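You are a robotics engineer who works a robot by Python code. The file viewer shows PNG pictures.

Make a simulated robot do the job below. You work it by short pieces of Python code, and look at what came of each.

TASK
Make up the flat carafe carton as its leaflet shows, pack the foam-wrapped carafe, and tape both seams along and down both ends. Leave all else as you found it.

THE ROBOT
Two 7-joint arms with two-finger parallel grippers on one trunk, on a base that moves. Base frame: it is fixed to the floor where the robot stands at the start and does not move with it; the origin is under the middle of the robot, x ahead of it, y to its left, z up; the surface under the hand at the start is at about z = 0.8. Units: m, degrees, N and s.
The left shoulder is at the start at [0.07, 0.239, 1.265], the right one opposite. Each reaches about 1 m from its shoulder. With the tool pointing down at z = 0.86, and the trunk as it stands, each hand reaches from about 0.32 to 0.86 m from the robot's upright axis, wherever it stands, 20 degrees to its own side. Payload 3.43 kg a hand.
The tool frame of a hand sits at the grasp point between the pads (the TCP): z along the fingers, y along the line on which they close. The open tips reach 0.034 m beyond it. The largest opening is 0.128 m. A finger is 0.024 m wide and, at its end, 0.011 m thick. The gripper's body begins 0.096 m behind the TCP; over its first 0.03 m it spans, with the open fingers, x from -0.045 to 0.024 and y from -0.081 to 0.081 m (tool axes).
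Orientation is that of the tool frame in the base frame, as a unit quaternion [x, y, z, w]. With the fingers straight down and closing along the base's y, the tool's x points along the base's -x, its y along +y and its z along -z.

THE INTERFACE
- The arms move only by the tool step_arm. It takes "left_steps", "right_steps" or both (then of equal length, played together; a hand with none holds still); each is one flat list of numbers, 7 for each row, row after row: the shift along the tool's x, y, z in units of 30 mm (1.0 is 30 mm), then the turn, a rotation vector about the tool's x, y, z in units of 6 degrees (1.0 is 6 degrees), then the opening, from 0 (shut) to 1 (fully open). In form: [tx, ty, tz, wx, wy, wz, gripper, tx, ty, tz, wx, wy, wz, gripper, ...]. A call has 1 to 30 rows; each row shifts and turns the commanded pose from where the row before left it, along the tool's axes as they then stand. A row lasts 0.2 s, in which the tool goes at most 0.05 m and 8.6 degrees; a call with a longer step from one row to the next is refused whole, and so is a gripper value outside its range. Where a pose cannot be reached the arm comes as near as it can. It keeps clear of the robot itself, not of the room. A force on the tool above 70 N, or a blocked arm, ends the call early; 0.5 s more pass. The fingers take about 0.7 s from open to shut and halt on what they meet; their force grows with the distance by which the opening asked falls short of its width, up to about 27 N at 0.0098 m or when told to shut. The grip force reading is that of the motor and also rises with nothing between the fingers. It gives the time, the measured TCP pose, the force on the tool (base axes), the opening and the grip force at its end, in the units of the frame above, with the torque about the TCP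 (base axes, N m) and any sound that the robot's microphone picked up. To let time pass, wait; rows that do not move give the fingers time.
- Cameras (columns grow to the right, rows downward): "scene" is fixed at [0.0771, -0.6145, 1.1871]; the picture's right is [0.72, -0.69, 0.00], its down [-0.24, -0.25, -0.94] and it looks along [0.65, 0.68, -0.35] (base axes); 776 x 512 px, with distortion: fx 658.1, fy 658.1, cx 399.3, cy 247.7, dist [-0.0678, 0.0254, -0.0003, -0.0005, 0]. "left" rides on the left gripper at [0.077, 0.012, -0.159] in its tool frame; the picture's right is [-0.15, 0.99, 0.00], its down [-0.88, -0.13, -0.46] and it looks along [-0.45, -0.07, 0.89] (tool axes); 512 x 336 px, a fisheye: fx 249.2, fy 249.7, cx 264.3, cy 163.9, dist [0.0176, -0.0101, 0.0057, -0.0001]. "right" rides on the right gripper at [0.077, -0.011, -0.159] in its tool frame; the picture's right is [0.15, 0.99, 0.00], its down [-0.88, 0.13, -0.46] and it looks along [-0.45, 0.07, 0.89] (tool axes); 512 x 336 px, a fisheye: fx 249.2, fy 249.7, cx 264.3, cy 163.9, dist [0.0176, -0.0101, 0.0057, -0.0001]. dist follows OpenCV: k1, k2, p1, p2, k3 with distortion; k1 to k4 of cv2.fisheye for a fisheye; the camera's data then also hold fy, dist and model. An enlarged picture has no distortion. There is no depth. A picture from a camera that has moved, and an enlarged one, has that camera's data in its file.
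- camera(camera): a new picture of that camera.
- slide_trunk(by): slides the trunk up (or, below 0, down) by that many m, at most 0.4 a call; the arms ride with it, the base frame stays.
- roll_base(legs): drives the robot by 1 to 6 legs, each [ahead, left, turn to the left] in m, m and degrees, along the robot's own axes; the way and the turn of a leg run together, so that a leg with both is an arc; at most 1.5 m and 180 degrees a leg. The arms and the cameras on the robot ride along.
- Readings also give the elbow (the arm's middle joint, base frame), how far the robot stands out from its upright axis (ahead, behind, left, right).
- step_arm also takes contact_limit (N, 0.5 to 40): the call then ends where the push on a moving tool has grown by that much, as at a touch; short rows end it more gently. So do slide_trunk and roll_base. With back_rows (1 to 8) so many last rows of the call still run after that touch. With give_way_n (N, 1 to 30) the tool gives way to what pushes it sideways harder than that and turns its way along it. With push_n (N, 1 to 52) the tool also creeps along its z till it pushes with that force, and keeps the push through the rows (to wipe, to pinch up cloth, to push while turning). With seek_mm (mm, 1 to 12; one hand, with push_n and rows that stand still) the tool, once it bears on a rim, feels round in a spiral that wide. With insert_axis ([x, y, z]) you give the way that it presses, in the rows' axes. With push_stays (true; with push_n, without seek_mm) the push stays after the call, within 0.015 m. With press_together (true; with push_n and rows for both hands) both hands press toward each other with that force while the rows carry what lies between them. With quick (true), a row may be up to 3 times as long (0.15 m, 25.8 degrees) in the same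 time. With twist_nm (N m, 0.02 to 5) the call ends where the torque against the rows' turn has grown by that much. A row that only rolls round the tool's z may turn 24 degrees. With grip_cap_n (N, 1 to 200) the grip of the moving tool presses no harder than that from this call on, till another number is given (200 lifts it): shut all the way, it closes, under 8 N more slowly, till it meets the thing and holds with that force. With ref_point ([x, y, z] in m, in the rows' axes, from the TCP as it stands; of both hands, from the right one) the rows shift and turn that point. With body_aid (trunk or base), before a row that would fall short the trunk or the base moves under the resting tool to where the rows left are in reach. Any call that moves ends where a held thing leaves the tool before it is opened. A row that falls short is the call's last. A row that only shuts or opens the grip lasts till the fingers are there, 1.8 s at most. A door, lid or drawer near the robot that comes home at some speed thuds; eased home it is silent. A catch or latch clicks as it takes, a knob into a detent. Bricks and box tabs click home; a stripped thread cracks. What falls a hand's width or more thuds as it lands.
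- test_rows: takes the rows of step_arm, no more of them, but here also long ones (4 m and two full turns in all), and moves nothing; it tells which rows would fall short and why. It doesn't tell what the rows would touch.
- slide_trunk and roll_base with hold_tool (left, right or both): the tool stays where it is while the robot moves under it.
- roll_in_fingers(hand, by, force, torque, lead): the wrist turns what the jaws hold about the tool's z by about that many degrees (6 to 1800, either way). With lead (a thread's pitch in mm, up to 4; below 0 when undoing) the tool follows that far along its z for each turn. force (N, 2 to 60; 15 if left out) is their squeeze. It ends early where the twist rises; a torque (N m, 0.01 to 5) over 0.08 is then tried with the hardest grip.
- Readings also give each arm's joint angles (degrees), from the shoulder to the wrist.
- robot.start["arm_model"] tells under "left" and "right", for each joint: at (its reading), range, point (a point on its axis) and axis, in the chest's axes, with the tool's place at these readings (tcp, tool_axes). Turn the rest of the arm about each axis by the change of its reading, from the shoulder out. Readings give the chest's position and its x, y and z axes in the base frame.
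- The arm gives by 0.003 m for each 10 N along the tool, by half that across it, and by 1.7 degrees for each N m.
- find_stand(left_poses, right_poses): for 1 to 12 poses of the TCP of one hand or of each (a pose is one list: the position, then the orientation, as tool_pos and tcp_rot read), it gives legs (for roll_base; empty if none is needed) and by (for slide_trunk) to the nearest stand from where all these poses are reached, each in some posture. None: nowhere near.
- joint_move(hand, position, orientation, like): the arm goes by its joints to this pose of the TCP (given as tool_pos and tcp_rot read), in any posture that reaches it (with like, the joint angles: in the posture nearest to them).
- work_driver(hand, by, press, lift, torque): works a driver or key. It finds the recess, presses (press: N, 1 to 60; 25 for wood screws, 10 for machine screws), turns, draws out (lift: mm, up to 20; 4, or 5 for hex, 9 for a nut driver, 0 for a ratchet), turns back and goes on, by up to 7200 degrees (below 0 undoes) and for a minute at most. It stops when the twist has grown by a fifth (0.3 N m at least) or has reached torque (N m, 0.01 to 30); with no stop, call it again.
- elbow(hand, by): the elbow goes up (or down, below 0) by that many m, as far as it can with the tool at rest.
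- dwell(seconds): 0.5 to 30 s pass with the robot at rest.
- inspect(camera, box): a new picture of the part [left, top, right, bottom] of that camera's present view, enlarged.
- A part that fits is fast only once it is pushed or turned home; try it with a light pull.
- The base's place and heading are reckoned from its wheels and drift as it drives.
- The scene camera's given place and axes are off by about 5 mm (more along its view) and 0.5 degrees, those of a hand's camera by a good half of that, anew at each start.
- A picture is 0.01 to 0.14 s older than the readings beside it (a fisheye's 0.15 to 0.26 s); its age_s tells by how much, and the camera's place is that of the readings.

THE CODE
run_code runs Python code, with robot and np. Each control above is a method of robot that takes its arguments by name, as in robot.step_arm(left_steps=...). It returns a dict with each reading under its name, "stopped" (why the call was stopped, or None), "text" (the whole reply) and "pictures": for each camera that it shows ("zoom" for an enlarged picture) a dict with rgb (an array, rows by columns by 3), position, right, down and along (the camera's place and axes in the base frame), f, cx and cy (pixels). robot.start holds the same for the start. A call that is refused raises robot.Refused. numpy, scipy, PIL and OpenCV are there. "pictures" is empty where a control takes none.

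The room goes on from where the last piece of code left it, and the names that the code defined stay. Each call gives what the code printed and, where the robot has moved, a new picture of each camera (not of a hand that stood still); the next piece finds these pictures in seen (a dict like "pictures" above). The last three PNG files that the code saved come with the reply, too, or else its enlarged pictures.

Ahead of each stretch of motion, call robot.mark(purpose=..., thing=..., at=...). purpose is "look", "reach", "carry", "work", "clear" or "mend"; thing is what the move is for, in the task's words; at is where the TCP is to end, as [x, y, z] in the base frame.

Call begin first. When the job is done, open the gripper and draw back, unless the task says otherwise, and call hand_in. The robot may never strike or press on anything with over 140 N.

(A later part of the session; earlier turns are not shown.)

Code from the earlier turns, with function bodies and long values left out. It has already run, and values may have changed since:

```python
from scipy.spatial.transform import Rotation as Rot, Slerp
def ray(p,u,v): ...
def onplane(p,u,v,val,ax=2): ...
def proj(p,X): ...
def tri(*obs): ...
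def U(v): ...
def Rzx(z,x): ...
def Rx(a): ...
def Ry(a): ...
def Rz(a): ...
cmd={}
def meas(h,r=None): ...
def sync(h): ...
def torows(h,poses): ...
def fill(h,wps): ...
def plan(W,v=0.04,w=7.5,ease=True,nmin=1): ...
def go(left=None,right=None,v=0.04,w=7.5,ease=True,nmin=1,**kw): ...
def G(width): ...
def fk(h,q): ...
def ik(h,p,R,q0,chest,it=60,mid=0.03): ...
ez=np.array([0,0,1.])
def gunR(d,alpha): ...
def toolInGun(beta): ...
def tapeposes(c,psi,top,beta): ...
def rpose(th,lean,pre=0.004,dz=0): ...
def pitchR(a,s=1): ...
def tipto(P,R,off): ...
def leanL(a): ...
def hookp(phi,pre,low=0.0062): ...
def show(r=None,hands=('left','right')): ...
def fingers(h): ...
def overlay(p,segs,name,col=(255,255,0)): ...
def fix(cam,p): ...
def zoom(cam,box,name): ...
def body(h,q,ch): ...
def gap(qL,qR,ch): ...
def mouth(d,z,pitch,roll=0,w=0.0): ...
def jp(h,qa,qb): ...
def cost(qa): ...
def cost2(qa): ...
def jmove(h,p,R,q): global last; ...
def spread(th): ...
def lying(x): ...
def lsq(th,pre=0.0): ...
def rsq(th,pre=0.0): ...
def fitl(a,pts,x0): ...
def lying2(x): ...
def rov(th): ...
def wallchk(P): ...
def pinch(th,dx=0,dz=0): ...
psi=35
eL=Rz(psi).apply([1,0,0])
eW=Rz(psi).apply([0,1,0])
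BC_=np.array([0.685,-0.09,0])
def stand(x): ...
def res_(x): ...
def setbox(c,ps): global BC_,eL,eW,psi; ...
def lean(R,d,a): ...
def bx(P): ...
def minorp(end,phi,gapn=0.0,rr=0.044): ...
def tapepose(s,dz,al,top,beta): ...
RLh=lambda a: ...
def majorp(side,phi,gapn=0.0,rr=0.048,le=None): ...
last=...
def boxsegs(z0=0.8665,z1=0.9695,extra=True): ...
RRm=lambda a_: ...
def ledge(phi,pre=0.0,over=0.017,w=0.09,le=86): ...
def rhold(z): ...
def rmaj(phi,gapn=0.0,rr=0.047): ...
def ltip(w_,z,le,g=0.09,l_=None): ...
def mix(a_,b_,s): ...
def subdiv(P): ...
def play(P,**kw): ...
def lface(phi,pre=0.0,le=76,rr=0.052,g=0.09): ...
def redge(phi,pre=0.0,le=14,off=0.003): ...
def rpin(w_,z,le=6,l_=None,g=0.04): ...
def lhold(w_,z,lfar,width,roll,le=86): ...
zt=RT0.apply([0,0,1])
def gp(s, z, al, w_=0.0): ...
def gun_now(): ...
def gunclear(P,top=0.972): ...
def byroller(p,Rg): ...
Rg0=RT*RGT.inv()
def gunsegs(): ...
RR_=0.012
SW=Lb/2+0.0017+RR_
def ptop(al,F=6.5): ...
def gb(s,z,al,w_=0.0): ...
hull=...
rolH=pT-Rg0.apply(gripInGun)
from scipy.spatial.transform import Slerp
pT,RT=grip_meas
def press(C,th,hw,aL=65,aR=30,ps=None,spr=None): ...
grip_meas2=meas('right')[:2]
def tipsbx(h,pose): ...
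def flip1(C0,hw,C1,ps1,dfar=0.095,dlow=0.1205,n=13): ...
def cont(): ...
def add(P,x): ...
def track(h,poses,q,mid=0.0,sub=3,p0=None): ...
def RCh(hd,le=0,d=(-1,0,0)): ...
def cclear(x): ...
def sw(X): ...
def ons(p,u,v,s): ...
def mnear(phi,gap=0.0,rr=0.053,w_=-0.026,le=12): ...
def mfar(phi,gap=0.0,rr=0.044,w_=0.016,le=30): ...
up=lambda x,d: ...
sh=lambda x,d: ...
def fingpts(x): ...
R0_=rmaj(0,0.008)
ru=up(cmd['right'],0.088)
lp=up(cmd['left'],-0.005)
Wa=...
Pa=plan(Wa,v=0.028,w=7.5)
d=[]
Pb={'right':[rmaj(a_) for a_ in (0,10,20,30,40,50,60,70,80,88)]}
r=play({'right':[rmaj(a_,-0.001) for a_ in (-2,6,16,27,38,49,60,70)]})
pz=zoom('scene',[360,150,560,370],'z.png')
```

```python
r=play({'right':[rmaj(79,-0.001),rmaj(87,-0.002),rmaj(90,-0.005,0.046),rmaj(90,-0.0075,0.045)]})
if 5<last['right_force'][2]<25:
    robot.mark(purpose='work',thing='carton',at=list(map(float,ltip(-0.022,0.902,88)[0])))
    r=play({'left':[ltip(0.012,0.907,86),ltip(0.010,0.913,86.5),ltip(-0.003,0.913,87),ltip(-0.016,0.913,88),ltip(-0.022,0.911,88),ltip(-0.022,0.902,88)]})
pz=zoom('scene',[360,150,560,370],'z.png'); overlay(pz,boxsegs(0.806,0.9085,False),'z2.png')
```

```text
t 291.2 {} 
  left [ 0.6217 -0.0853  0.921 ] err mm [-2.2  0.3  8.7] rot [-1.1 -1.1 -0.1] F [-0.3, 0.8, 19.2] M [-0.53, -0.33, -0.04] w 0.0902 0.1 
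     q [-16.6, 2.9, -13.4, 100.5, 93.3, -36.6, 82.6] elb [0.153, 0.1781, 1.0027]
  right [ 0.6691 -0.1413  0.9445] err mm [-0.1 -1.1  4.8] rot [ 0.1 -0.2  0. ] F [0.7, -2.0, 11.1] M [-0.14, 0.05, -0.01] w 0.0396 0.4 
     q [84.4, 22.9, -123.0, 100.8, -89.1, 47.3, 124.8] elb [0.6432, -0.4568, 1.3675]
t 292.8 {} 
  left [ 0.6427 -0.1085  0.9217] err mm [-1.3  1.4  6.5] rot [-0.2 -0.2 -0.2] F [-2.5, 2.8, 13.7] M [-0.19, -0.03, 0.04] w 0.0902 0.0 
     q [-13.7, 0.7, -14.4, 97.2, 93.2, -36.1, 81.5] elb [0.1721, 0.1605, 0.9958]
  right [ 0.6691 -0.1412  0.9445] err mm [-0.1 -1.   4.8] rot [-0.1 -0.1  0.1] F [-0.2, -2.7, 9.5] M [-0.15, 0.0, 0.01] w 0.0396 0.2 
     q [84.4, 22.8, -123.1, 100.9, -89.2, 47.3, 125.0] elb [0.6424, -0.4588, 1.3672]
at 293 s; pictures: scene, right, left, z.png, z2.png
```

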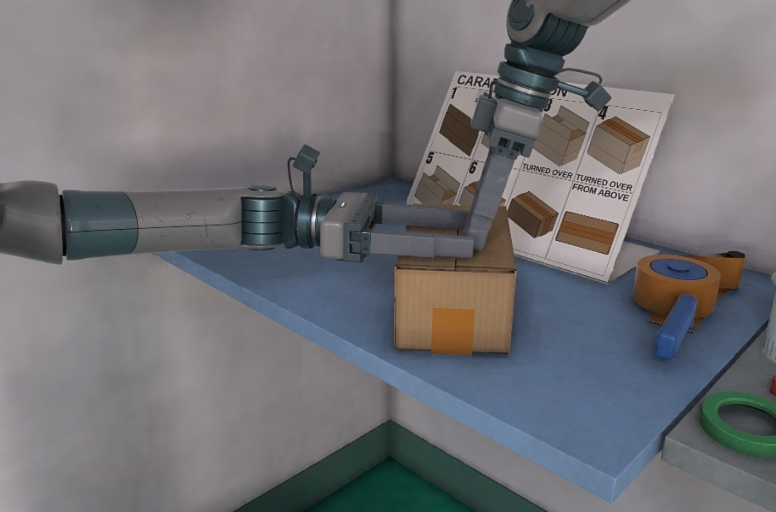

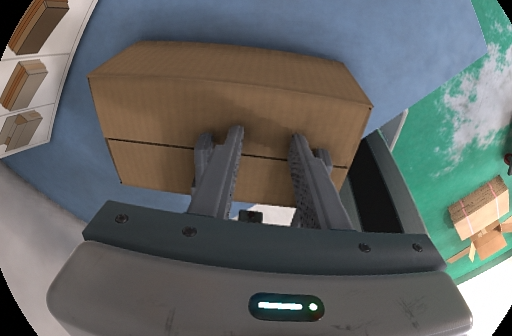

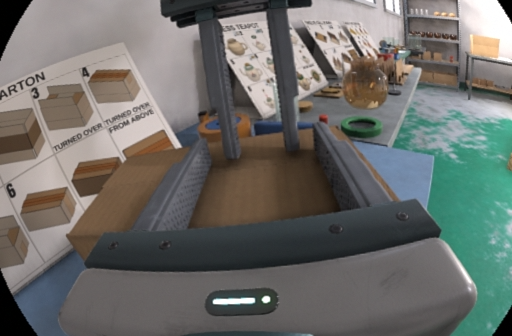

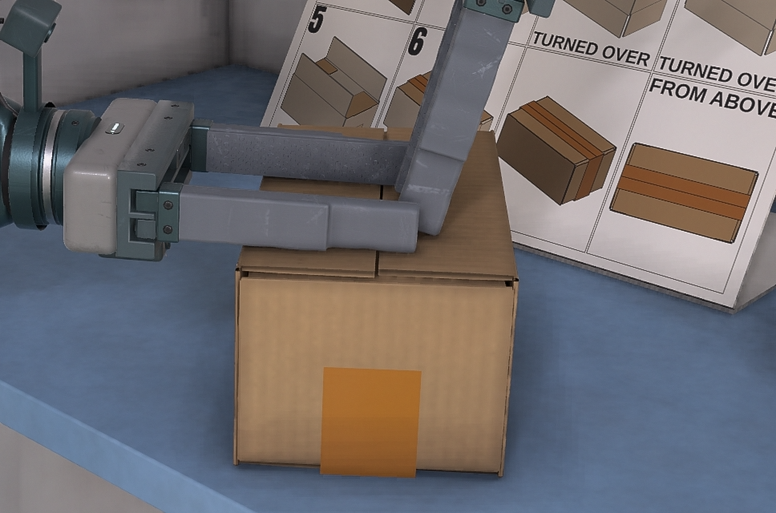

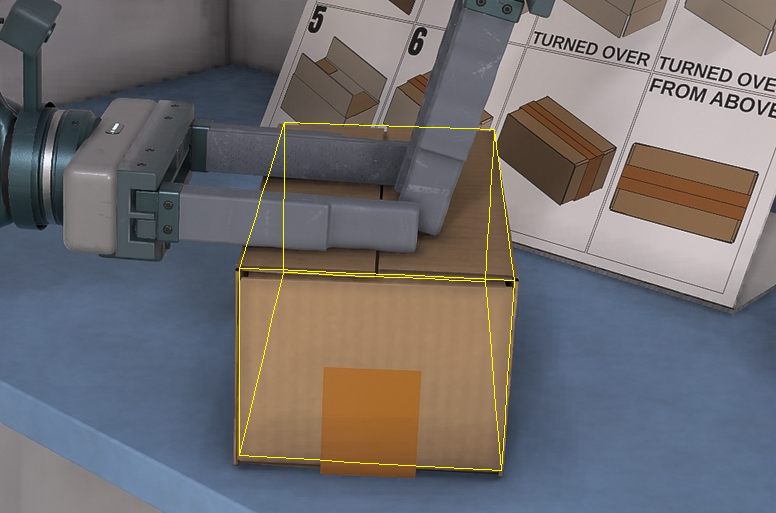

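```python
b=zoom('right',[70,20,400,220],'r.png'); overlay(b,boxsegs(0.806,0.9085,True),'r2.png')
TOP=0.9085; ZR=TOP+RR_
chest=np.array(last['chest position']); print(chest,last['trunk travel left (down, up)'])
pT2,RT2=grip_meas2; print(pT2,pT,np.degrees((RT2*RT.inv()).as_rotvec()))
appr=(pT-zt*0.03+ez*0.04,RT,G(0.055))
seq=[up(cmd['right'],0.05),appr,(pT,RT,0),byroller(rolH+[-0.01,0,0.05],Rg0)]
sl=Slerp([0,1],Rot.concatenate([Rg0,gunR(-eL,97)]))
seq+=[byroller([0.89,-0.27,0.91],sl(.45)),byroller([0.83,-0.09,0.955],sl(.85)),gp(SW+0.02,TOP+0.022,97),gp(SW,TOP-0.058,97),gp(SW-0.03,ZR,91),gp(0.042,ZR,76),gp(-0.02,ZR,60),gp(-0.12,ZR,33),gp(-SW,TOP-0.06,33),gp(-0.19,TOP-0.06,66),gp(-0.225,TOP-0.07,82)]
for nm,q0,s0,p0 in (('direct',last['right_joint angles'],0,cmd['right']),('flip',[15.1,38.3,-48.1,89.7,-6.4,-28.6,-124.8],1,(pT,RT,0))):
    print(nm)
    for q,e,el in track('right',seq[s0:],q0,0.003,sub=12,p0=p0): print(q.round(0),round(e,3),el.round(2))
```

```text
[ 0.174  -0.078   1.4222] [-0.902, 0.038]
[ 0.809  -0.3463  0.8355] [ 0.8087 -0.348   0.8346] [ 0.0469  0.0588 -0.1122]
direct
[  84.   26. -115.  104.  -89.   55.  125.] 0.0 [ 0.63 -0.48  1.37]
[  20.   48.  -57.  104. -164.   39.   65.] 0.14 [ 0.37 -0.62  1.14]
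[   3.   21.  -17.   88. -161.   31.    4.] 0.0 [ 0.29 -0.46  1.02]
[   1.   20.  -11.   98. -160.   40.   -0.] 0.0 [ 0.28 -0.46  1.02]
[  31.   17.  -29.  117. -150.  115.   60.] 0.01 [ 0.47 -0.42  1.08]
[  67.    2.  -46.   64. -108.  112.   96.] 0.0 [ 0.64 -0.31  1.28]
[ 81. -18. -55.   7. -96. 101.  78.] 0.003 [ 0.64 -0.18  1.37]
[ 72. -12. -62.  18. -92.  96.  81.] 0.0 [ 0.64 -0.2   1.31]
[ 70.   8. -65.  64. -83.  93. 104.] 0.0 [ 0.65 -0.35  1.29]
[ 63.  30. -67. 103. -84.  76. 111.] 0.0 [ 0.59 -0.51  1.26]
[ 51.  51. -65. 128. -92.  58. 106.] 0.0 [ 0.48 -0.63  1.25]
[ 10.  82. -61. 136. -53.  16.  20.] 0.0 [ 0.27 -0.74  1.34]
[ -0.  76. -57. 126. -44.  18.   3.] 0.0 [ 0.26 -0.73  1.29]
[ 40.  69. -71. 137. -94.  50.  98.] 0.0 [ 0.36 -0.71  1.29]
[ 48.  59. -72. 131. -88.  68. 111.] 0.0 [ 0.43 -0.67  1.27]
flip
[  17.   46.  -53.  101.   -6.  -36. -118.] 0.0 [ 0.35 -0.61  1.13]
[  20.   41.  -57.   88.  -12.  -29. -113.] 0.0 [ 0.37 -0.58  1.11]
[  24.   46.  -62.   98.   -9.  -36. -110.] 0.0 [ 0.38 -0.61  1.14]
[ 50.  35. -60. 117.  50. -96. -95.] 0.0 [ 0.53 -0.54  1.2 ]
[  71.    5.  -58.   64.   83. -105.  -82.] 0.0 [ 0.65 -0.33  1.3 ]
[  81.  -18.  -59.    7.   88. -101. -102.] 0.003 [ 0.64 -0.18  1.37]
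[ 72. -13. -59.  18.  85. -97. -99.] 0.0 [ 0.64 -0.2   1.31]
[ 67.   6. -58.  64.  91. -98. -76.] 0.0 [ 0.64 -0.33  1.27]
[ 57.  27. -57. 103.  91. -84. -68.] 0.0 [ 0.58 -0.49  1.22]
[ 42.  47. -53. 128.  86. -67. -74.] 0.0 [ 0.46 -0.62  1.21]
[  -5.   80.  -44.  136.  120.  -19. -153.] 0.0 [ 0.25 -0.73  1.32]
[ -18.   71.  -34.  126.  120.  -26. -162.] 0.0 [ 0.21 -0.72  1.26]
[ 20.  64. -46. 137.  85. -62. -83.] 0.0 [ 0.33 -0.69  1.24]
[ 34.  54. -53. 131.  89. -79. -69.] 0.0 [ 0.41 -0.65  1.21]
at 293 s; pictures: r.png, r2.png
```

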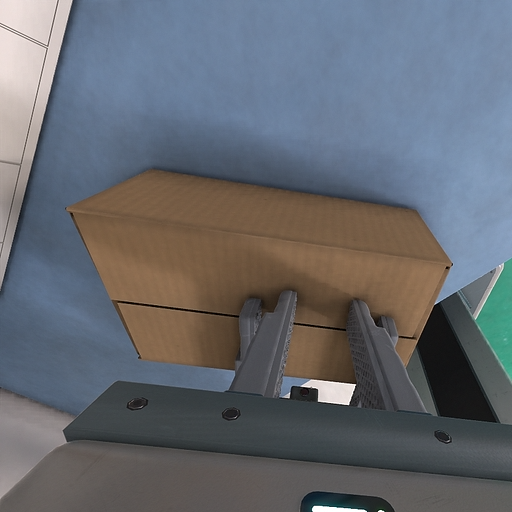

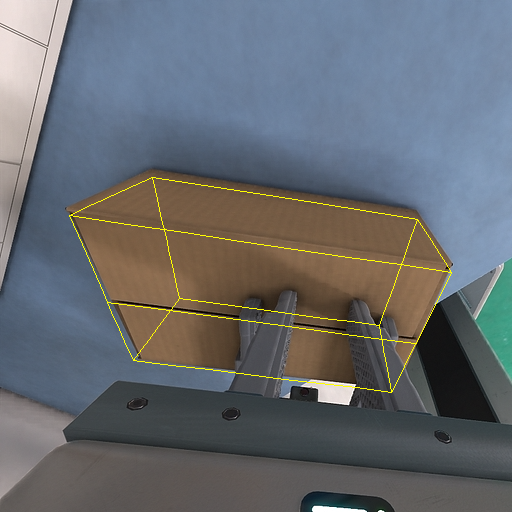

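```python
seq2=[up(cmd['right'],0.04),up(mix(up(cmd['right'],0.04),appr,0.33),0.01),up(mix(up(cmd['right'],0.04),appr,0.66),0.015)]+seq[1:]
r=robot.test_rows(right_steps=torows('right',seq2)); print(r['text'])
# joint-space ways to the approach pose
for q0 in ([3,12,-8,88,-140,35,-10],[15,38,-48,90,-6,-28,-125]):
    qa,e,el=ik('right',appr[0],appr[1],q0,chest,mid=0); print(qa.round(0),e,el.round(2))
    qs,e,el=ik('right',*up(cmd['right'],0.04)[:2],last['right_joint angles'],chest,mid=0)
    for t in np.linspace(0,1,7):
        x,Rm,pts_,ax=fk('right',qs*(1-t)+qa*t); print((x+chest).round(3),Rm[:,2].round(2),Rm[:,0].round(2))
```

```text
right hand would fall short: row 4, 5, 6, 7 (row 4: joint 5 at its end (1 is at the shoulder); short by 0.08 m and 26.0 degrees; another posture of the arm reaches the last pose; with body_aid the robot looks for a place from which the rows are in reach)
[  -2.   16.   -4.  101. -158.   43.   -8.] 4.492943606511803e-16 [ 0.26 -0.43  1.01]
[ 0.669 -0.14   0.98 ] [-0.17  0.2  -0.97] [ 0.62 -0.74 -0.26]
[ 0.661 -0.02   0.995] [-0.11  0.48 -0.87] [ 0.9  -0.33 -0.3 ]
[0.683 0.051 1.033] [ 0.01  0.71 -0.71] [ 1.   -0.07 -0.06]
[0.737 0.053 1.061] [ 0.22  0.82 -0.53] [ 0.96 -0.06  0.29]
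[ 0.8   -0.02   1.049] [ 0.48  0.76 -0.43] [ 0.79 -0.16  0.59]
[ 0.831 -0.162  0.985] [ 0.71  0.54 -0.45] [ 0.6  -0.13  0.79]
[ 0.785 -0.354  0.892] [ 0.8   0.18 -0.57] [0.56 0.13 0.82]
[  14.   44.  -48.  101.   -3.  -36. -125.] 5.303937427612573e-16 [ 0.34 -0.6   1.11]
[ 0.669 -0.14   0.98 ] [-0.17  0.2  -0.97] [ 0.62 -0.74 -0.26]
[ 0.633 -0.036  1.004] [-0.26  0.63 -0.73] [ 0.82 -0.25 -0.51]
[0.657 0.013 1.05 ] [-0.1   0.91 -0.41] [ 0.96 -0.01 -0.27]
[ 0.724 -0.006  1.072] [ 0.23  0.96 -0.18] [ 0.97 -0.21  0.14]
[ 0.792 -0.089  1.047] [ 0.59  0.79 -0.15] [ 0.73 -0.44  0.52]
[ 0.819 -0.214  0.978] [ 0.81  0.5  -0.31] [ 0.51 -0.31  0.8 ]
[ 0.785 -0.354  0.892] [ 0.8   0.18 -0.57] [0.56 0.13 0.82]
at 293 s; pictures: scene
```

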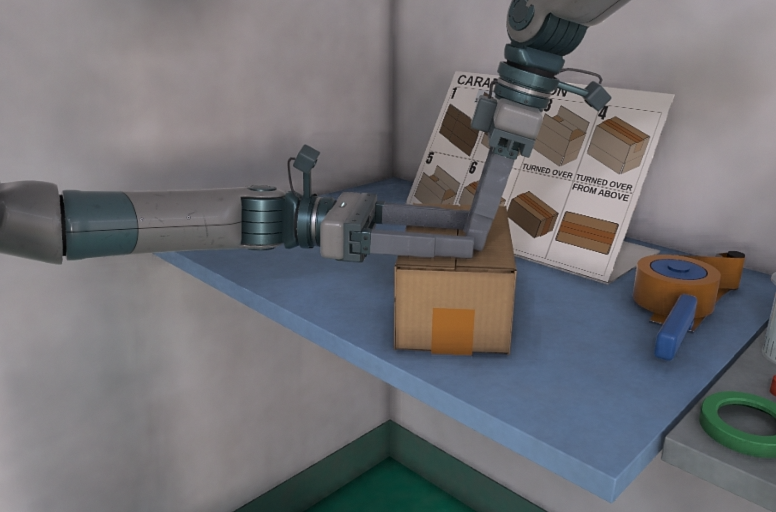

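```python
u1=up(cmd['right'],0.035); res=[]
for hd in (45,60,75):
  for pt in (-50,-38,-26,-14):
    z=Rz(hd).apply([np.cos(np.radians(pt)),0,np.sin(np.radians(pt))])
    xm=mix(u1,appr,0.5)[1].apply([1,0,0]); xm=U(xm-z*(xm@z))
    via=(np.array([0.745,-0.225,0.975]),Rzx(z,xm),G(0.055))
    Pv=plan({'right':[u1,via,appr]},v=0.035,w=7.5)
    T_=track('right',Pv['right'],last['right_joint angles'],0.001,sub=2,p0=cmd['right'])
    t=robot.test_rows(right_steps=torows('right',Pv['right']+[(pT,RT,G(0.055))]))['text']
    print(hd,pt,len(Pv['right']),T_[-1][0].round(0),round(max(x[1] for x in T_),3),t[:110])
```

```text
45 -50 17 [   1.   27.  -18.  101. -164.   38.   13.] 0.033 every row is in reach
45 -38 18 [   1.   27.  -18.  101. -164.   38.   13.] 0.014 every row is in reach
45 -26 20 [   1.   27.  -18.  101. -164.   38.   13.] 0.007 every row is in reach
45 -14 22 [   1.   27.  -18.  101. -164.   38.   13.] 0.009 every row is in reach
60 -50 18 [   1.   27.  -18.  101. -164.   38.   14.] 0.03 every row is in reach
60 -38 19 [   1.   28.  -18.  101. -164.   38.   14.] 0.016 every row is in reach
60 -26 21 [   1.   28.  -18.  101. -164.   38.   14.] 0.01 every row is in reach
60 -14 23 [   1.   28.  -18.  101. -164.   38.   14.] 0.008 every row is in reach
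75 -50 18 [   1.   28.  -18.  101. -164.   38.   14.] 0.031 every row is in reach
75 -38 20 [   1.   28.  -19.  101. -164.   38.   14.] 0.018 every row is in reach
75 -26 22 [   1.   28.  -19.  101. -164.   38.   14.] 0.012 every row is in reach
75 -14 24 [   1.   28.  -19.  101. -164.   38.   14.] 0.01 every row is in reach
at 293 s; pictures: scene
```

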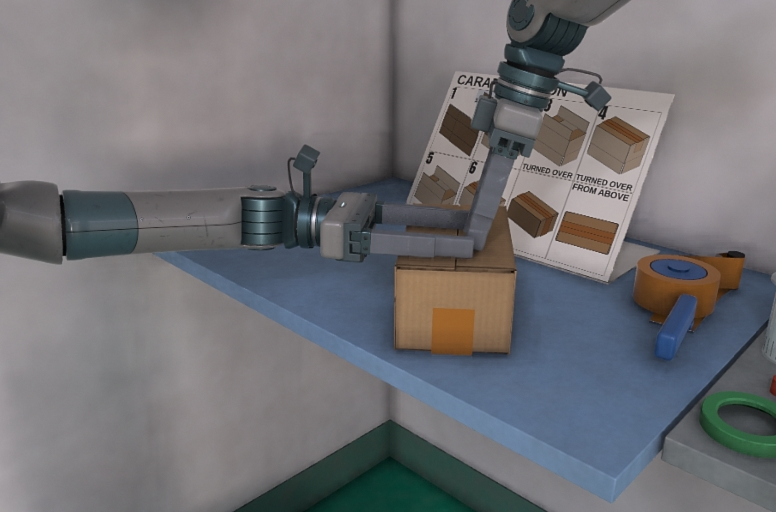

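```python
def mkvia(hd,pt):
    z=Rz(hd).apply([np.cos(np.radians(pt)),0,np.sin(np.radians(pt))])
    xm=mix(u1,appr,0.5)[1].apply([1,0,0]); xm=U(xm-z*(xm@z))
    return (np.array([0.745,-0.225,0.975]),Rzx(z,xm),G(0.055))
for hd,pt in ((45,-50),(45,-38),(50,-26)):
    via=mkvia(hd,pt)
    print(hd,pt,robot.test_rows(right_steps=torows('right',[u1,via]+seq[1:]))['text'])
```

```text
45 -50 right hand would fall short: row 6, 7 (row 6: joint 5 at its end (1 is at the shoulder); short by 0.191 m and 42.0 degrees; another posture of the arm reaches the last pose; with body_aid the robot looks for a place from which the rows are in reach)
45 -38 right hand would fall short: row 6, 7, 8 (row 6: joint 5 at its end (1 is at the shoulder); short by 0.191 m and 42.0 degrees; another posture of the arm reaches the last pose; with body_aid the robot looks for a place from which the rows are in reach)
50 -26 right hand would fall short: row 6, 7 (row 6: joint 5 at its end (1 is at the shoulder); short by 0.191 m and 42.0 degrees; another posture of the arm reaches the last pose; with body_aid the robot looks for a place from which the rows are in reach)
at 293 s; pictures: scene
```

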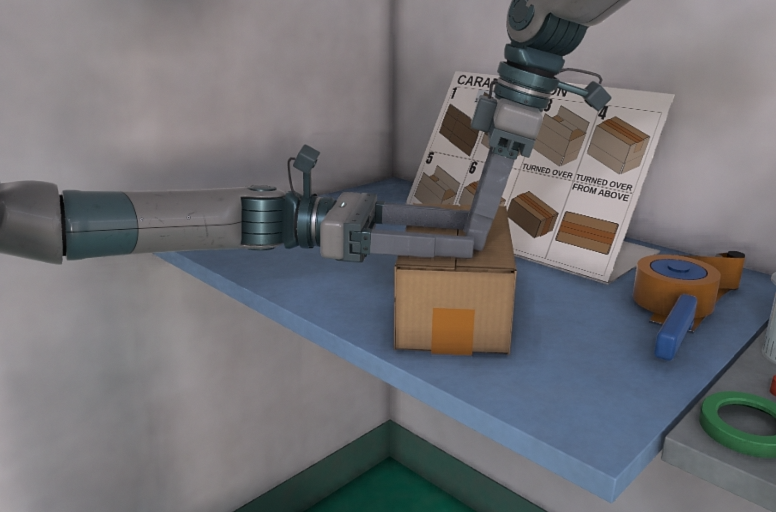

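```python
def mkvia(hd,pt,pos,f=0.5):
    z=Rz(hd).apply([np.cos(np.radians(pt)),0,np.sin(np.radians(pt))])
    xm=mix(u1,appr,f)[1].apply([1,0,0]); xm=U(xm-z*(xm@z))
    return (np.array(pos),Rzx(z,xm),G(0.055))
u1=up(cmd['right'],0.025)
for pos in ([0.77,-0.27,0.93],):
 for f in (0.3,0.7):
  for hd in (30,55):
   for pt in (-24,-12,0):
    via=mkvia(hd,pt,pos,f)
    Pv=plan({'right':[u1,via,appr]},v=0.035,w=7.5)
    T_=track('right',Pv['right'],last['right_joint angles'],0.001,sub=2,p0=cmd['right'])
    t=robot.test_rows(right_steps=torows('right',[u1,via]+seq[1:6]))['text']
    print(f,hd,pt,len(Pv['right']),T_[-1][0].round(0),round(max(x[1] for x in T_),3),t[:90])
print('joint ways')
for pos,hd,pt in (([0.74,-0.25,0.97],90,-65),([0.75,-0.27,0.96],55,-50),([0.76,-0.29,0.95],45,-35)):
    via=mkvia(hd,pt,pos,0.4); Pv=plan({'right':[u1,via]},v=0.035,w=7.5)
    qs=track('right',Pv['right'],last['right_joint angles'],0.001,sub=2,p0=cmd['right'])[-1][0]
    qa,e,el=ik('right',appr[0],appr[1],[30,50,-70,100,-30,-36,-85],chest,mid=0); print(qs.round(0),qa.round(0))
    for t in np.linspace(0,1,6):
        x,Rm,pts_,ax=fk('right',qs*(1-t)+qa*t); print('  ',(x+chest).round(3),Rm[:,2].round(2),Rm[:,0].round(2))
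```

```text
0.3 30 -24 21 [   1.   27.  -18.  101. -164.   39.   13.] 0.018 right hand would fall short: row 6, 7 (row 6: joint 5 at its end (1 is at the shoulder); s
0.3 30 -12 24 [   1.   27.  -18.  101. -164.   38.   13.] 0.016 right hand would fall short: row 6, 7 (row 6: joint 5 at its end (1 is at the shoulder); s
0.3 30 0 26 [   1.   27.  -18.  101. -164.   38.   13.] 0.015 right hand would fall short: row 6, 7 (row 6: joint 5 at its end (1 is at the shoulder); s
0.3 55 -24 21 [   1.   27.  -18.  101. -164.   38.   14.] 0.008 right hand would fall short: row 6, 7 (row 6: joint 5 at its end (1 is at the shoulder); s
0.3 55 -12 24 [   1.   27.  -18.  101. -164.   38.   14.] 0.007 right hand would fall short: row 6, 7 (row 6: joint 5 at its end (1 is at the shoulder); s
0.3 55 0 26 [   1.   28.  -18.  101. -164.   38.   14.] 0.007 right hand would fall short: row 6, 7 (row 6: joint 5 at its end (1 is at the shoulder); s
0.7 30 -24 18 [   1.   27.  -18.  101. -164.   38.   13.] 0.048 right hand would fall short: row 6, 7 (row 6: joint 5 at its end (1 is at the shoulder); s
0.7 30 -12 21 [   1.   27.  -18.  101. -164.   38.   13.] 0.06 right hand would fall short: row 6, 7 (row 6: joint 5 at its end (1 is at the shoulder); s
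0.7 30 0 24 [   1.   27.  -18.  101. -164.   39.   13.] 0.059 right hand would fall short: row 6, 7 (row 6: joint 5 at its end (1 is at the shoulder); s
0.7 55 -24 21 [   1.   28.  -18.  101. -164.   38.   14.] 0.008 right hand would fall short: row 6, 7 (row 6: joint 5 at its end (1 is at the shoulder); s
0.7 55 -12 23 [   1.   28.  -18.  101. -164.   38.   14.] 0.006 right hand would fall short: row 6, 7 (row 6: joint 5 at its end (1 is at the shoulder); s
0.7 55 0 25 [   1.   28.  -18.  101. -164.   38.   14.] 0.005 right hand would fall short: row 6, 7 (row 6: joint 5 at its end (1 is at the shoulder); s
joint ways
[  81.   42. -116.   98.  -83.   40.   68.] [ 34.  51. -78. 101. -16. -39. -94.]
   [ 0.74 -0.25  0.97] [-0.    0.42 -0.91] [ 0.94 -0.31 -0.15]
   [ 0.737 -0.183  0.98 ] [ 0.09  0.71 -0.7 ] [ 0.99 -0.1   0.02]
   [ 0.76  -0.164  0.993] [ 0.3   0.81 -0.49] [ 0.93 -0.14  0.34]
   [ 0.793 -0.193  0.986] [ 0.56  0.73 -0.39] [ 0.74 -0.24  0.63]
   [ 0.808 -0.263  0.95 ] [ 0.76  0.49 -0.42] [ 0.56 -0.16  0.82]
   [ 0.785 -0.354  0.892] [ 0.8   0.18 -0.57] [0.56 0.13 0.82]
[  78.   50. -121.  106. -137.   17.  109.] [ 34.  51. -78. 101. -16. -39. -94.]
   [ 0.75 -0.27  0.96] [ 0.37  0.53 -0.77] [ 0.9  -0.41  0.15]
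   [ 0.729 -0.213  0.972] [ 0.32  0.73 -0.61] [ 0.95 -0.21  0.24]
   [ 0.745 -0.191  0.995] [ 0.44  0.8  -0.41] [ 0.85 -0.22  0.48]
   [ 0.781 -0.214  0.998] [ 0.65  0.7  -0.3 ] [ 0.64 -0.28  0.71]
   [ 0.804 -0.277  0.962] [ 0.81  0.46 -0.36] [ 0.48 -0.17  0.86]
   [ 0.785 -0.354  0.892] [ 0.8   0.18 -0.57] [0.56 0.13 0.82]
[  47.   56.  -88.  105. -164.   13.  116.] [ 34.  51. -78. 101. -16. -39. -94.]
   [ 0.76 -0.29  0.95] [ 0.58  0.58 -0.57] [ 0.8  -0.52  0.28]
   [ 0.738 -0.249  0.963] [ 0.5   0.73 -0.47] [ 0.86 -0.35  0.39]
   [ 0.749 -0.235  0.99 ] [ 0.57  0.76 -0.31] [ 0.75 -0.33  0.58]
   [ 0.781 -0.256  0.996] [ 0.73  0.64 -0.23] [ 0.54 -0.35  0.76]
   [ 0.803 -0.304  0.962] [ 0.85  0.42 -0.32] [ 0.43 -0.2   0.88]
   [ 0.785 -0.354  0.892] [ 0.8   0.18 -0.57] [0.56 0.13 0.82]
at 293 s; pictures: scene
```

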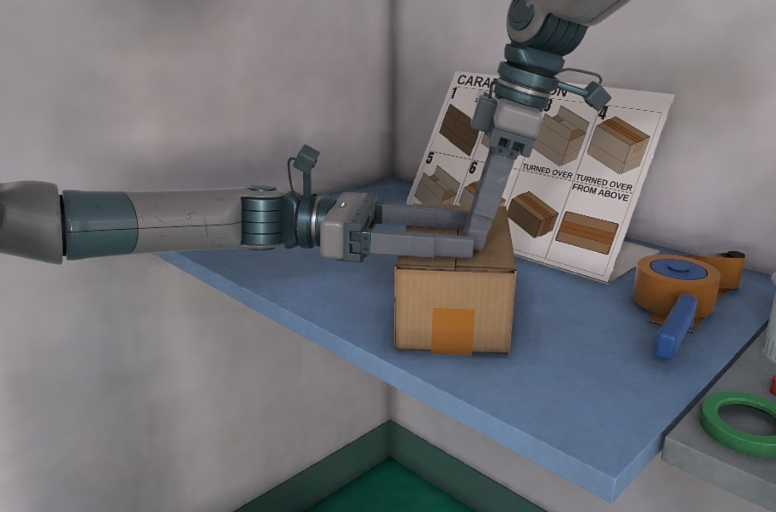

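```python
apj=up(appr,0.012); best=[]
QA=[ik('right',apj[0],apj[1],q0,chest,mid=0)[0] for q0 in ([15,38,-48,90,-6,-28,-125],[30,50,-70,100,-30,-36,-85],[55,52,-105,100,-30,-40,-60],[75,48,-130,100,-35,-45,-35])]
for hd in (130,105,80,55):
  for pt in (-75,-62,-50):
    via=mkvia(hd,pt,[0.735,-0.24,0.975],0.35); Pv=plan({'right':[u1,via]},v=0.035,w=7.5)
    qs=track('right',Pv['right'],last['right_joint angles'],0.001,sub=1,p0=cmd['right'])[-1][0]
    for k,qa in enumerate(QA):
        X=np.array([fk('right',qs*(1-t)+qa*t)[0]+chest for t in np.linspace(0,1,12)])
        best.append((round(np.linalg.norm(np.diff(X,axis=0),axis=1).sum(),3),round(X[:,1].max(),3),hd,pt,k))
print(sorted(best)[:14])
for qa in QA:
    T_=track('right',seq[2:],qa,0.001,sub=10,p0=apj); print(qa.round(0),[x[0].round(0).tolist() for x in (T_[0],T_[3],T_[-3])],round(max(x[1] for x in T_),3))
```

```text
[(np.float64(0.197), np.float64(-0.216), 80, -50, 3), (np.float64(0.211), np.float64(-0.216), 80, -50, 2), (np.float64(0.224), np.float64(-0.205), 105, -50, 3), (np.float64(0.227), np.float64(-0.207), 105, -50, 2), (np.float64(0.24), np.float64(-0.193), 105, -62, 3), (np.float64(0.241), np.float64(-0.195), 80, -62, 3), (np.float64(0.25), np.float64(-0.196), 130, -50, 3), (np.float64(0.255), np.float64(-0.187), 130, -62, 3), (np.float64(0.256), np.float64(-0.191), 130, -50, 2), (np.float64(0.261), np.float64(-0.188), 105, -62, 2), (np.float64(0.265), np.float64(-0.197), 80, -50, 1), (np.float64(0.271), np.float64(-0.186), 80, -62, 2), (np.float64(0.274), np.float64(-0.19), 105, -50, 1), (np.float64(0.277), np.float64(-0.178), 130, -62, 2)]
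[  15.   45.  -48.  103.   -2.  -37. -125.] [[16.0, 38.0, -50.0, 88.0, -7.0, -28.0, -123.0], [65.0, 0.0, -42.0, 64.0, 68.0, -115.0, -85.0], [-32.0, 45.0, -0.0, 126.0, 98.0, -56.0, -146.0]] 0.003
[ 35.  52. -79. 103. -14. -40. -95.] [[32.0, 44.0, -77.0, 88.0, -21.0, -32.0, -91.0], [74.0, 7.0, -64.0, 64.0, 88.0, -101.0, -82.0], [-17.0, 71.0, -35.0, 126.0, 121.0, -25.0, -163.0]] 0.003
[  57.   51. -111.  103.  -22.  -45.  -70.] [[50.0, 44.0, -107.0, 88.0, -29.0, -39.0, -65.0], [85.0, 10.0, -86.0, 64.0, 107.0, -88.0, -83.0], [-6.0, 75.0, -50.0, 126.0, 131.0, -20.0, -172.0]] 0.003
[  74.   43. -138.  103.  -26.  -52.  -50.] [[64.0, 38.0, -131.0, 88.0, -30.0, -47.0, -46.0], [93.0, 9.0, -103.0, 64.0, 122.0, -78.0, -88.0], [-6.0, 75.0, -50.0, 126.0, 131.0, -20.0, -172.0]] 0.003
at 293 s; pictures: none, as the robot has not moved
```

```python
via=mkvia(80,-50,[0.735,-0.24,0.975],0.35); Pv=plan({'right':[u1,via]},v=0.03,w=7.5)
robot.mark(purpose='reach',thing='tape gun',at=list(map(float,pT2)))
r=play(Pv)
qs=np.array(last['right_joint angles']); qa=ik('right',apj[0],apj[1],(QA[0]*2+QA[1])/3,chest,mid=0)[0]
X=np.array([fk('right',qs*(1-t)+qa*t)[0]+chest for t in np.linspace(0,1,8)]); print(X.round(3))
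if not r['stopped'] and X[:,1].max()<-0.15 and X[:,0].max()<0.83:
    jmove('right',apj[0],apj[1],qa)
b=zoom('right',[130,0,400,230],'r.png'); overlay(b,fingers('right'),'r.png')
pz=zoom('scene',[360,150,560,370],'z.png')
```

```text
t 295.3 {} 
  left [ 0.6436 -0.1098  0.9221] err mm [-0.4  0.1  6.9] rot [-0.3 -0.3 -0.2] F [-1.7, 2.3, 14.7] M [-0.21, -0.1, -0.08] w 0.0902 0.0 
     q [-13.7, 0.6, -14.3, 97.1, 93.4, -36.1, 81.1] elb [0.1735, 0.159, 0.9979]
  right [ 0.7351 -0.2406  0.9758] err mm [ 0.1 -0.6  0.8] rot [ 0.1 -0.1 -0.1] F [0.1, -0.1, 0.2] M [0.0, -0.02, -0.02] w 0.0555 0.1 
     q [77.7, 48.2, -115.6, 101.4, -74.3, 23.5, 53.7] elb [0.54, -0.6198, 1.344]
[[ 0.732 -0.24   0.98 ]
 [ 0.741 -0.194  0.997]
 [ 0.76  -0.173  1.012]
 [ 0.784 -0.176  1.019]
 [ 0.805 -0.202  1.012]
 [ 0.816 -0.244  0.988]
 [ 0.811 -0.297  0.95 ]
 [ 0.785 -0.354  0.904]]
t 299.8 {} 
  right [ 0.7852 -0.3535  0.9025] err mm [ 0.4  0.1 -1.3] rot [ 0.1 -0.2  0.1] F [-0.4, 1.2, -0.4] M [0.02, -0.01, -0.01] w 0.0555 0.1 
     q [20.9, 48.8, -58.5, 103.9, -7.7, -37.7, -113.0] elb [0.3657, -0.6208, 1.1454]
at 300 s; pictures: scene, right, r.png, z.png
```

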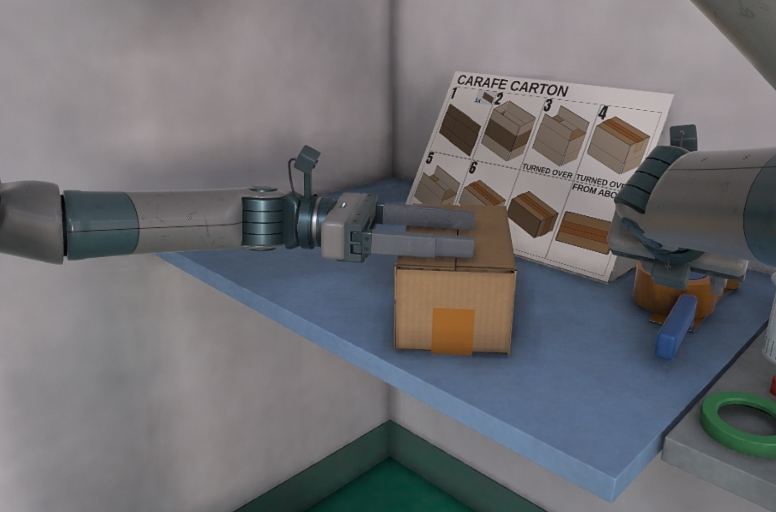

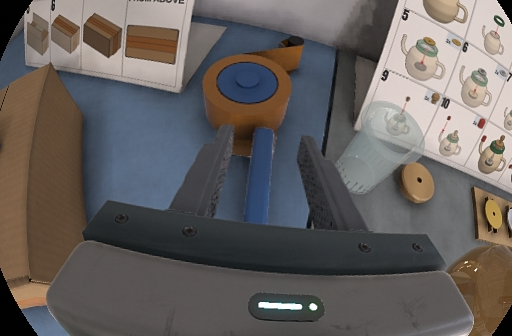

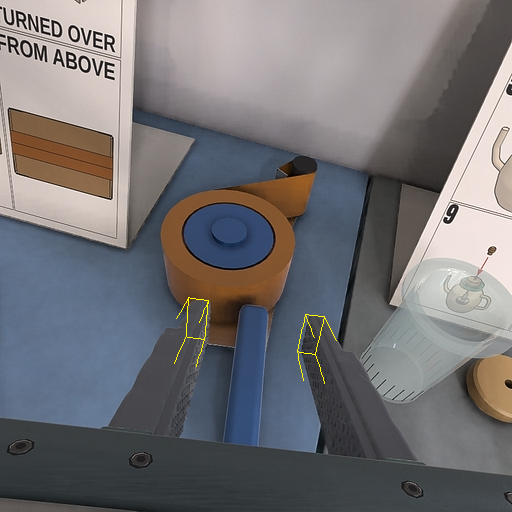

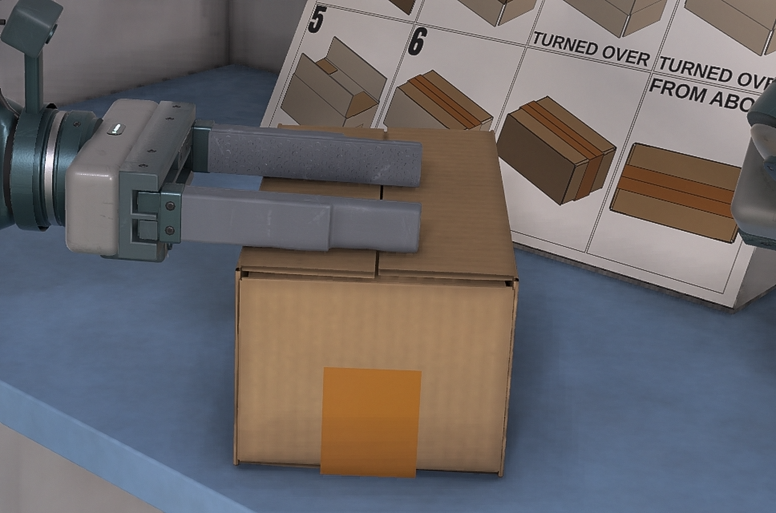

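```python
r=go(right=[(pT2-zt*0.012+ez*0.016,RT,G(0.055)),(pT2,RT,G(0.05))],v=0.022)
e=meas('right')[0]-pT2; print(e)
if np.linalg.norm(e)<0.004 and np.linalg.norm(last['right_force'])<3:
    r=play({'right':[(pT2-e*0.7,RT,G(0.035)),(pT2-e*0.7,RT,0.0)]})
    print(Rg0.inv().apply(meas('right')[0]-pT2), np.degrees((meas('right')[1]*RT2.inv()).as_rotvec()))
b=zoom('right',[220,0,340,80],'r.png'); overlay(b,gunsegs(),'r2.png')
```

```text
t 301.2 {} 
  left [ 0.6437 -0.1099  0.9221] err mm [-0.3  0.   6.9] rot [-0.4 -0.4 -0.3] F [-0.9, 1.5, 14.9] M [-0.26, -0.06, 0.01] w 0.0902 0.1 
     q [-13.6, 0.6, -14.3, 97.0, 93.5, -36.2, 81.0] elb [0.1736, 0.1551, 0.9988]
  right [ 0.8083 -0.3456  0.8356] err mm [-0.7  0.7  0.1] rot [-0.4  0.2  0. ] F [0.4, -0.6, 0.3] M [-0.01, -0.02, -0.02] w 0.0516 0.0 
     q [20.9, 41.5, -58.7, 89.9, -12.5, -30.3, -111.7] elb [0.3769, -0.5853, 1.1119]
[-0.0007  0.0007  0.0001]
t 302.2 {} 
  left [ 0.6437 -0.1099  0.9221] err mm [-0.3  0.   6.9] rot [-0.3 -0.3 -0.3] F [-0.1, 2.1, 12.9] M [-0.22, -0.06, 0.02] w 0.0902 0.1 
     q [-13.6, 0.6, -14.3, 96.9, 93.5, -36.2, 81.0] elb [0.1736, 0.1551, 0.9988]
  right [ 0.8091 -0.3469  0.8353] err mm [-0.4 -0.1 -0.1] rot [-0.3  0.4  0.1] F [0.5, 0.4, 1.3] M [-0.02, 0.0, -0.05] w 0.0218 27.6 
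     q [21.0, 41.6, -58.8, 89.8, -12.4, -30.2, -111.7] elb [0.3769, -0.5853, 1.1119]
[-0.     -0.0006 -0.0002] [-0.2989  0.3263  0.2565]
at 302 s; pictures: scene, right, r.png, r2.png
```

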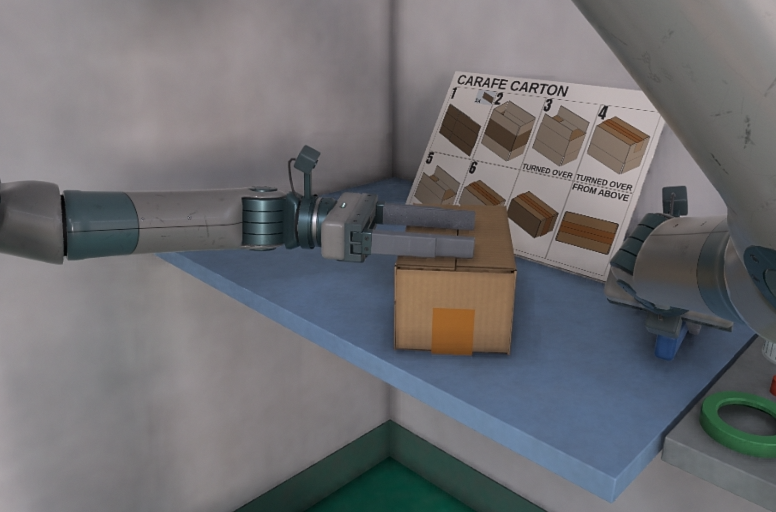

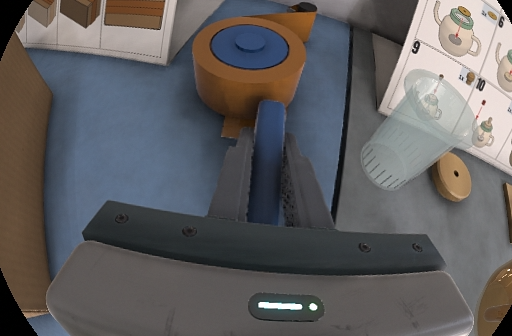

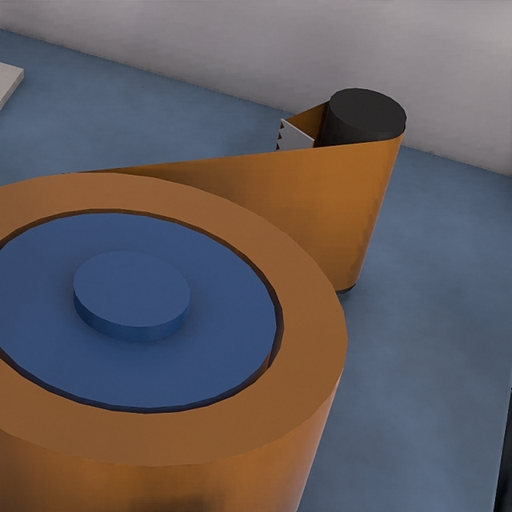

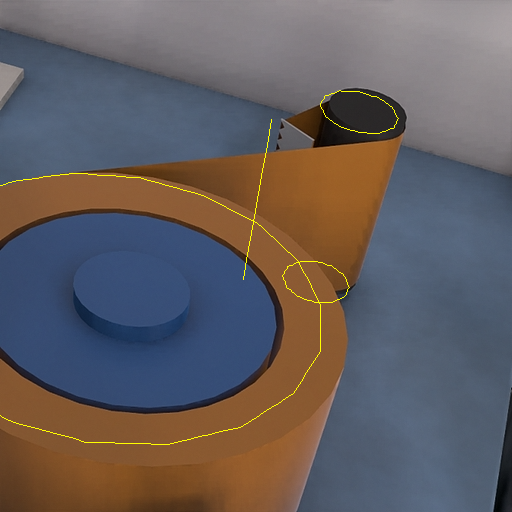

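```python
sl=Slerp([0,1],Rot.concatenate([Rg0,gunR(-eL,97)]))
WG=[byroller(rolH+[-0.01,0,0.04],Rg0),byroller([0.895,-0.275,0.91],sl(.45)),byroller([0.84,-0.10,0.945],sl(.85)),gp(SW+0.022,TOP+0.005,97),gp(SW+0.010,TOP-0.058,97)]
PG=plan({'right':WG},v=0.036,w=7)
c=gunclear(PG['right'],TOP); print(c)
r=play(PG,test=True)
```

```text
[[0.04  0.041 0.044 0.043 0.044 0.05  0.058 0.071 0.06  0.058 0.058 0.065
  0.071 0.074 0.071 0.069 0.064 0.061 0.057 0.052 0.05 ]
 [0.178 0.174 0.168 0.155 0.138 0.118 0.097 0.076 0.073 0.073 0.07  0.065
  0.068 0.059 0.029 0.017 0.014 0.024 0.022 0.017 0.011]
 [0.812 0.839 0.846 0.853 0.859 0.865 0.87  0.874 0.878 0.883 0.892 0.901
  0.911 0.92  0.925 0.926 0.918 0.906 0.887 0.855 0.838]]
right hand would fall short: row 19 (row 19: the arm is stretched; short by 0.012 m and 1.0 degrees; the last pose is in reach with the trunk moved by -0.05 m; with body_aid the robot looks for a place from which the rows are in reach)
at 302 s; pictures: scene
```

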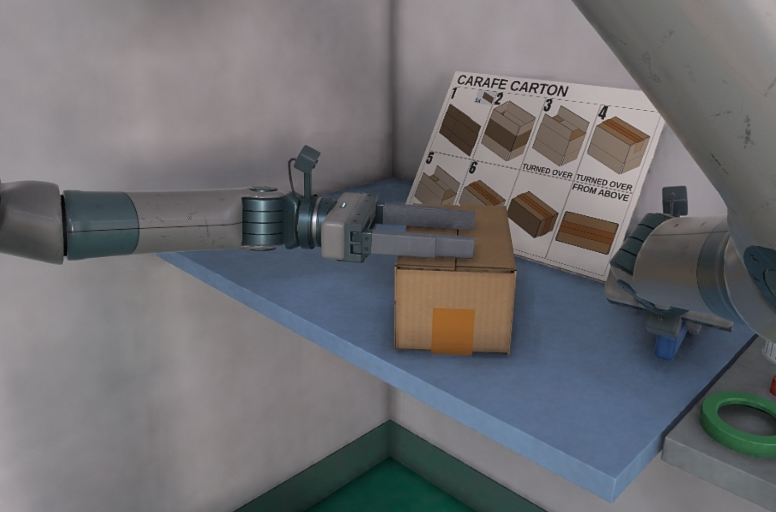

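```python
print(hull.min(0),hull.max(0))
hh=hull[np.argsort(hull[:,1])[:14]]; print(np.unique(hh[:,:2].round(3),axis=0))
for al in (90,92,94,95,97):
    for s_,z_ in ((SW+0.012,TOP+0.005),(SW+0.008,TOP-0.058),(SW-0.011,TOP-0.058)):
        x=gp(s_,z_,al); q,e,el=ik('right',x[0],x[1],[70,-5,-55,40,80,-100,-90],chest,mid=0); print(al,round(s_,3),round(z_,3),q.round(0),round(e,4))
```

```text
[-0.163  -0.0125 -0.031 ] [0.0125 0.1152 0.028 ]
[[-0.118  0.007]
 [-0.098  0.007]
 [-0.012  0.   ]
 [-0.009 -0.009]
 [-0.    -0.012]
 [ 0.009 -0.009]
 [ 0.012  0.   ]]
90 0.148 0.913 [  67.   -1.  -52.   52.   83. -100.  -83.] 0.0
90 0.144 0.85 [ 63.  -1. -53.  48.  81. -96. -88.] 0.0
90 0.125 0.85 [ 61.   2. -53.  56.  81. -97. -84.] 0.0
92 0.148 0.913 [  69.   -4.  -52.   45.   83. -101.  -85.] 0.0
92 0.144 0.85 [ 65.  -4. -54.  41.  81. -97. -90.] 0.0
92 0.125 0.85 [ 63.  -1. -54.  50.  81. -97. -86.] 0.0
94 0.148 0.913 [  71.   -6.  -53.   38.   83. -101.  -88.] 0.0
94 0.144 0.85 [ 68.  -7. -54.  33.  81. -97. -93.] 0.0
94 0.125 0.85 [ 64.  -3. -54.  44.  81. -98. -88.] 0.0
95 0.148 0.913 [  72.   -8.  -53.   33.   83. -102.  -89.] 0.0
95 0.144 0.85 [ 69. -10. -54.  27.  81. -97. -96.] 0.0
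95 0.125 0.85 [ 65.  -5. -54.  40.  81. -99. -89.] 0.0
97 0.148 0.913 [  76.  -14.  -54.   18.   82. -101.  -96.] 0.0
97 0.144 0.85 [  72.  -14.  -54.   16.   80.  -97. -101.] 0.0055
97 0.125 0.85 [ 68.  -8. -55.  30.  81. -99. -93.] 0.0
at 302 s; pictures: none, as the robot has not moved
```

```python
sl=Slerp([0,1],Rot.concatenate([Rg0,gunR(-eL,92)]))
WG=[byroller(rolH+[-0.01,0,0.04],Rg0),byroller([0.895,-0.275,0.90],sl(.45)),byroller([0.845,-0.11,0.915],sl(.85)),gp(SW+0.018,TOP-0.02,91),gp(SW+0.007,TOP-0.058,94)]
PG=plan({'right':WG},v=0.036,w=7)
c=gunclear(PG['right'],TOP); print(c)
r=play({'right':PG['right']+[gp(SW-0.011,TOP-0.058,96)]},test=True)
if 'every row is in reach' in r['text'] and c[0].min()>0.03 and c[1][:-2].min()>0.011:
    robot.mark(purpose='carry',thing='tape gun',at=list(map(float,WG[-1][0])))
    r=play(PG)
    print(sw(gun_now()[0]),SW)
    b=zoom('right',[200,0,400,130],'r.png'); overlay(b,boxsegs(0.806,TOP)+gunsegs(),'r2.png')
```

```text
[[ 0.04   0.041  0.044  0.045  0.046  0.05   0.061  0.071  0.057  0.056
   0.05   0.053  0.057  0.063  0.062  0.064  0.065  0.067  0.062  0.058]
 [ 0.178  0.174  0.167  0.153  0.135  0.115  0.094  0.073  0.068  0.067
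   0.063  0.059  0.055  0.055  0.029 -0.006  0.011  0.02   0.012  0.008]
 [ 0.812  0.839  0.846  0.851  0.857  0.861  0.865  0.867  0.869  0.872
   0.877  0.883  0.889  0.894  0.896  0.894  0.887  0.877  0.854  0.838]]
every row is in reach
at 302 s; pictures: scene
```

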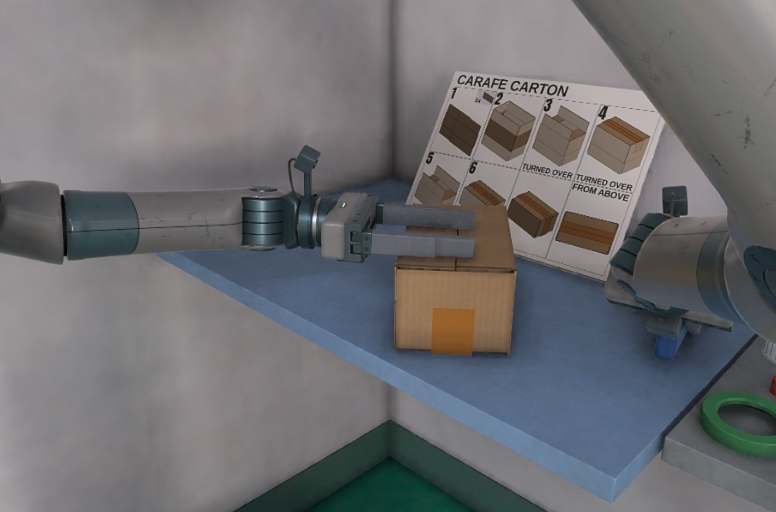

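```python
WG=[byroller(rolH+[-0.01,0,0.04],Rg0),byroller([0.895,-0.275,0.91],sl(.45)),byroller([0.845,-0.095,0.945],sl(.85)),gp(SW+0.02,TOP+0.008,91),gp(SW+0.007,TOP-0.058,94)]
PG=plan({'right':WG},v=0.036,w=7)
c=gunclear(PG['right'],TOP); print(c)
r=play({'right':PG['right']+[gp(SW-0.011,TOP-0.058,96)]},test=True)
if 'every row is in reach' in r['text'] and c[0].min()>0.03 and c[1][:-2].min()>0.011:
    robot.mark(purpose='carry',thing='tape gun',at=list(map(float,WG[-1][0])))
    r=play(PG)
    print(sw(gun_now()[0]),SW)
    b=zoom('right',[200,0,400,130],'r.png'); overlay(b,boxsegs(0.806,TOP)+gunsegs(),'r2.png')
```

```text
[[0.04  0.041 0.044 0.047 0.049 0.053 0.065 0.068 0.06  0.055 0.058 0.063
  0.068 0.072 0.073 0.073 0.074 0.071 0.062 0.058]
 [0.178 0.174 0.166 0.152 0.134 0.113 0.091 0.074 0.07  0.069 0.07  0.066
  0.073 0.041 0.018 0.015 0.022 0.017 0.011 0.008]
 [0.813 0.839 0.847 0.854 0.86  0.866 0.871 0.876 0.88  0.887 0.897 0.908
  0.917 0.924 0.926 0.92  0.908 0.888 0.856 0.838]]
every row is in reach
t 307.5 {} 
  left [ 0.6438 -0.11    0.9221] err mm [-0.2 -0.1  6.9] rot [-0.4 -0.5 -0.1] F [-1.4, -0.3, 13.6] M [-0.22, -0.08, 0.06] w 0.0902 0.1 
     q [-13.8, 0.5, -14.5, 97.4, 93.2, -36.0, 81.3] elb [0.1697, 0.1566, 0.9986]
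  right [0.8326 0.024  1.0657] err mm [ 0.1  0.7 -0.6] rot [-0.2  0.1 -0.3] F [-0.9, -0.2, -3.8] M [-0.03, 0.0, -0.01] w 0.0218 26.9 
     q [67.7, -5.2, -58.8, 38.1, 85.6, -95.9, -89.5] elb [0.6414, -0.254, 1.2766]
[0.1425 0.0003 0.8501] 0.1359
at 307 s; pictures: scene, right, r.png, r2.png
```

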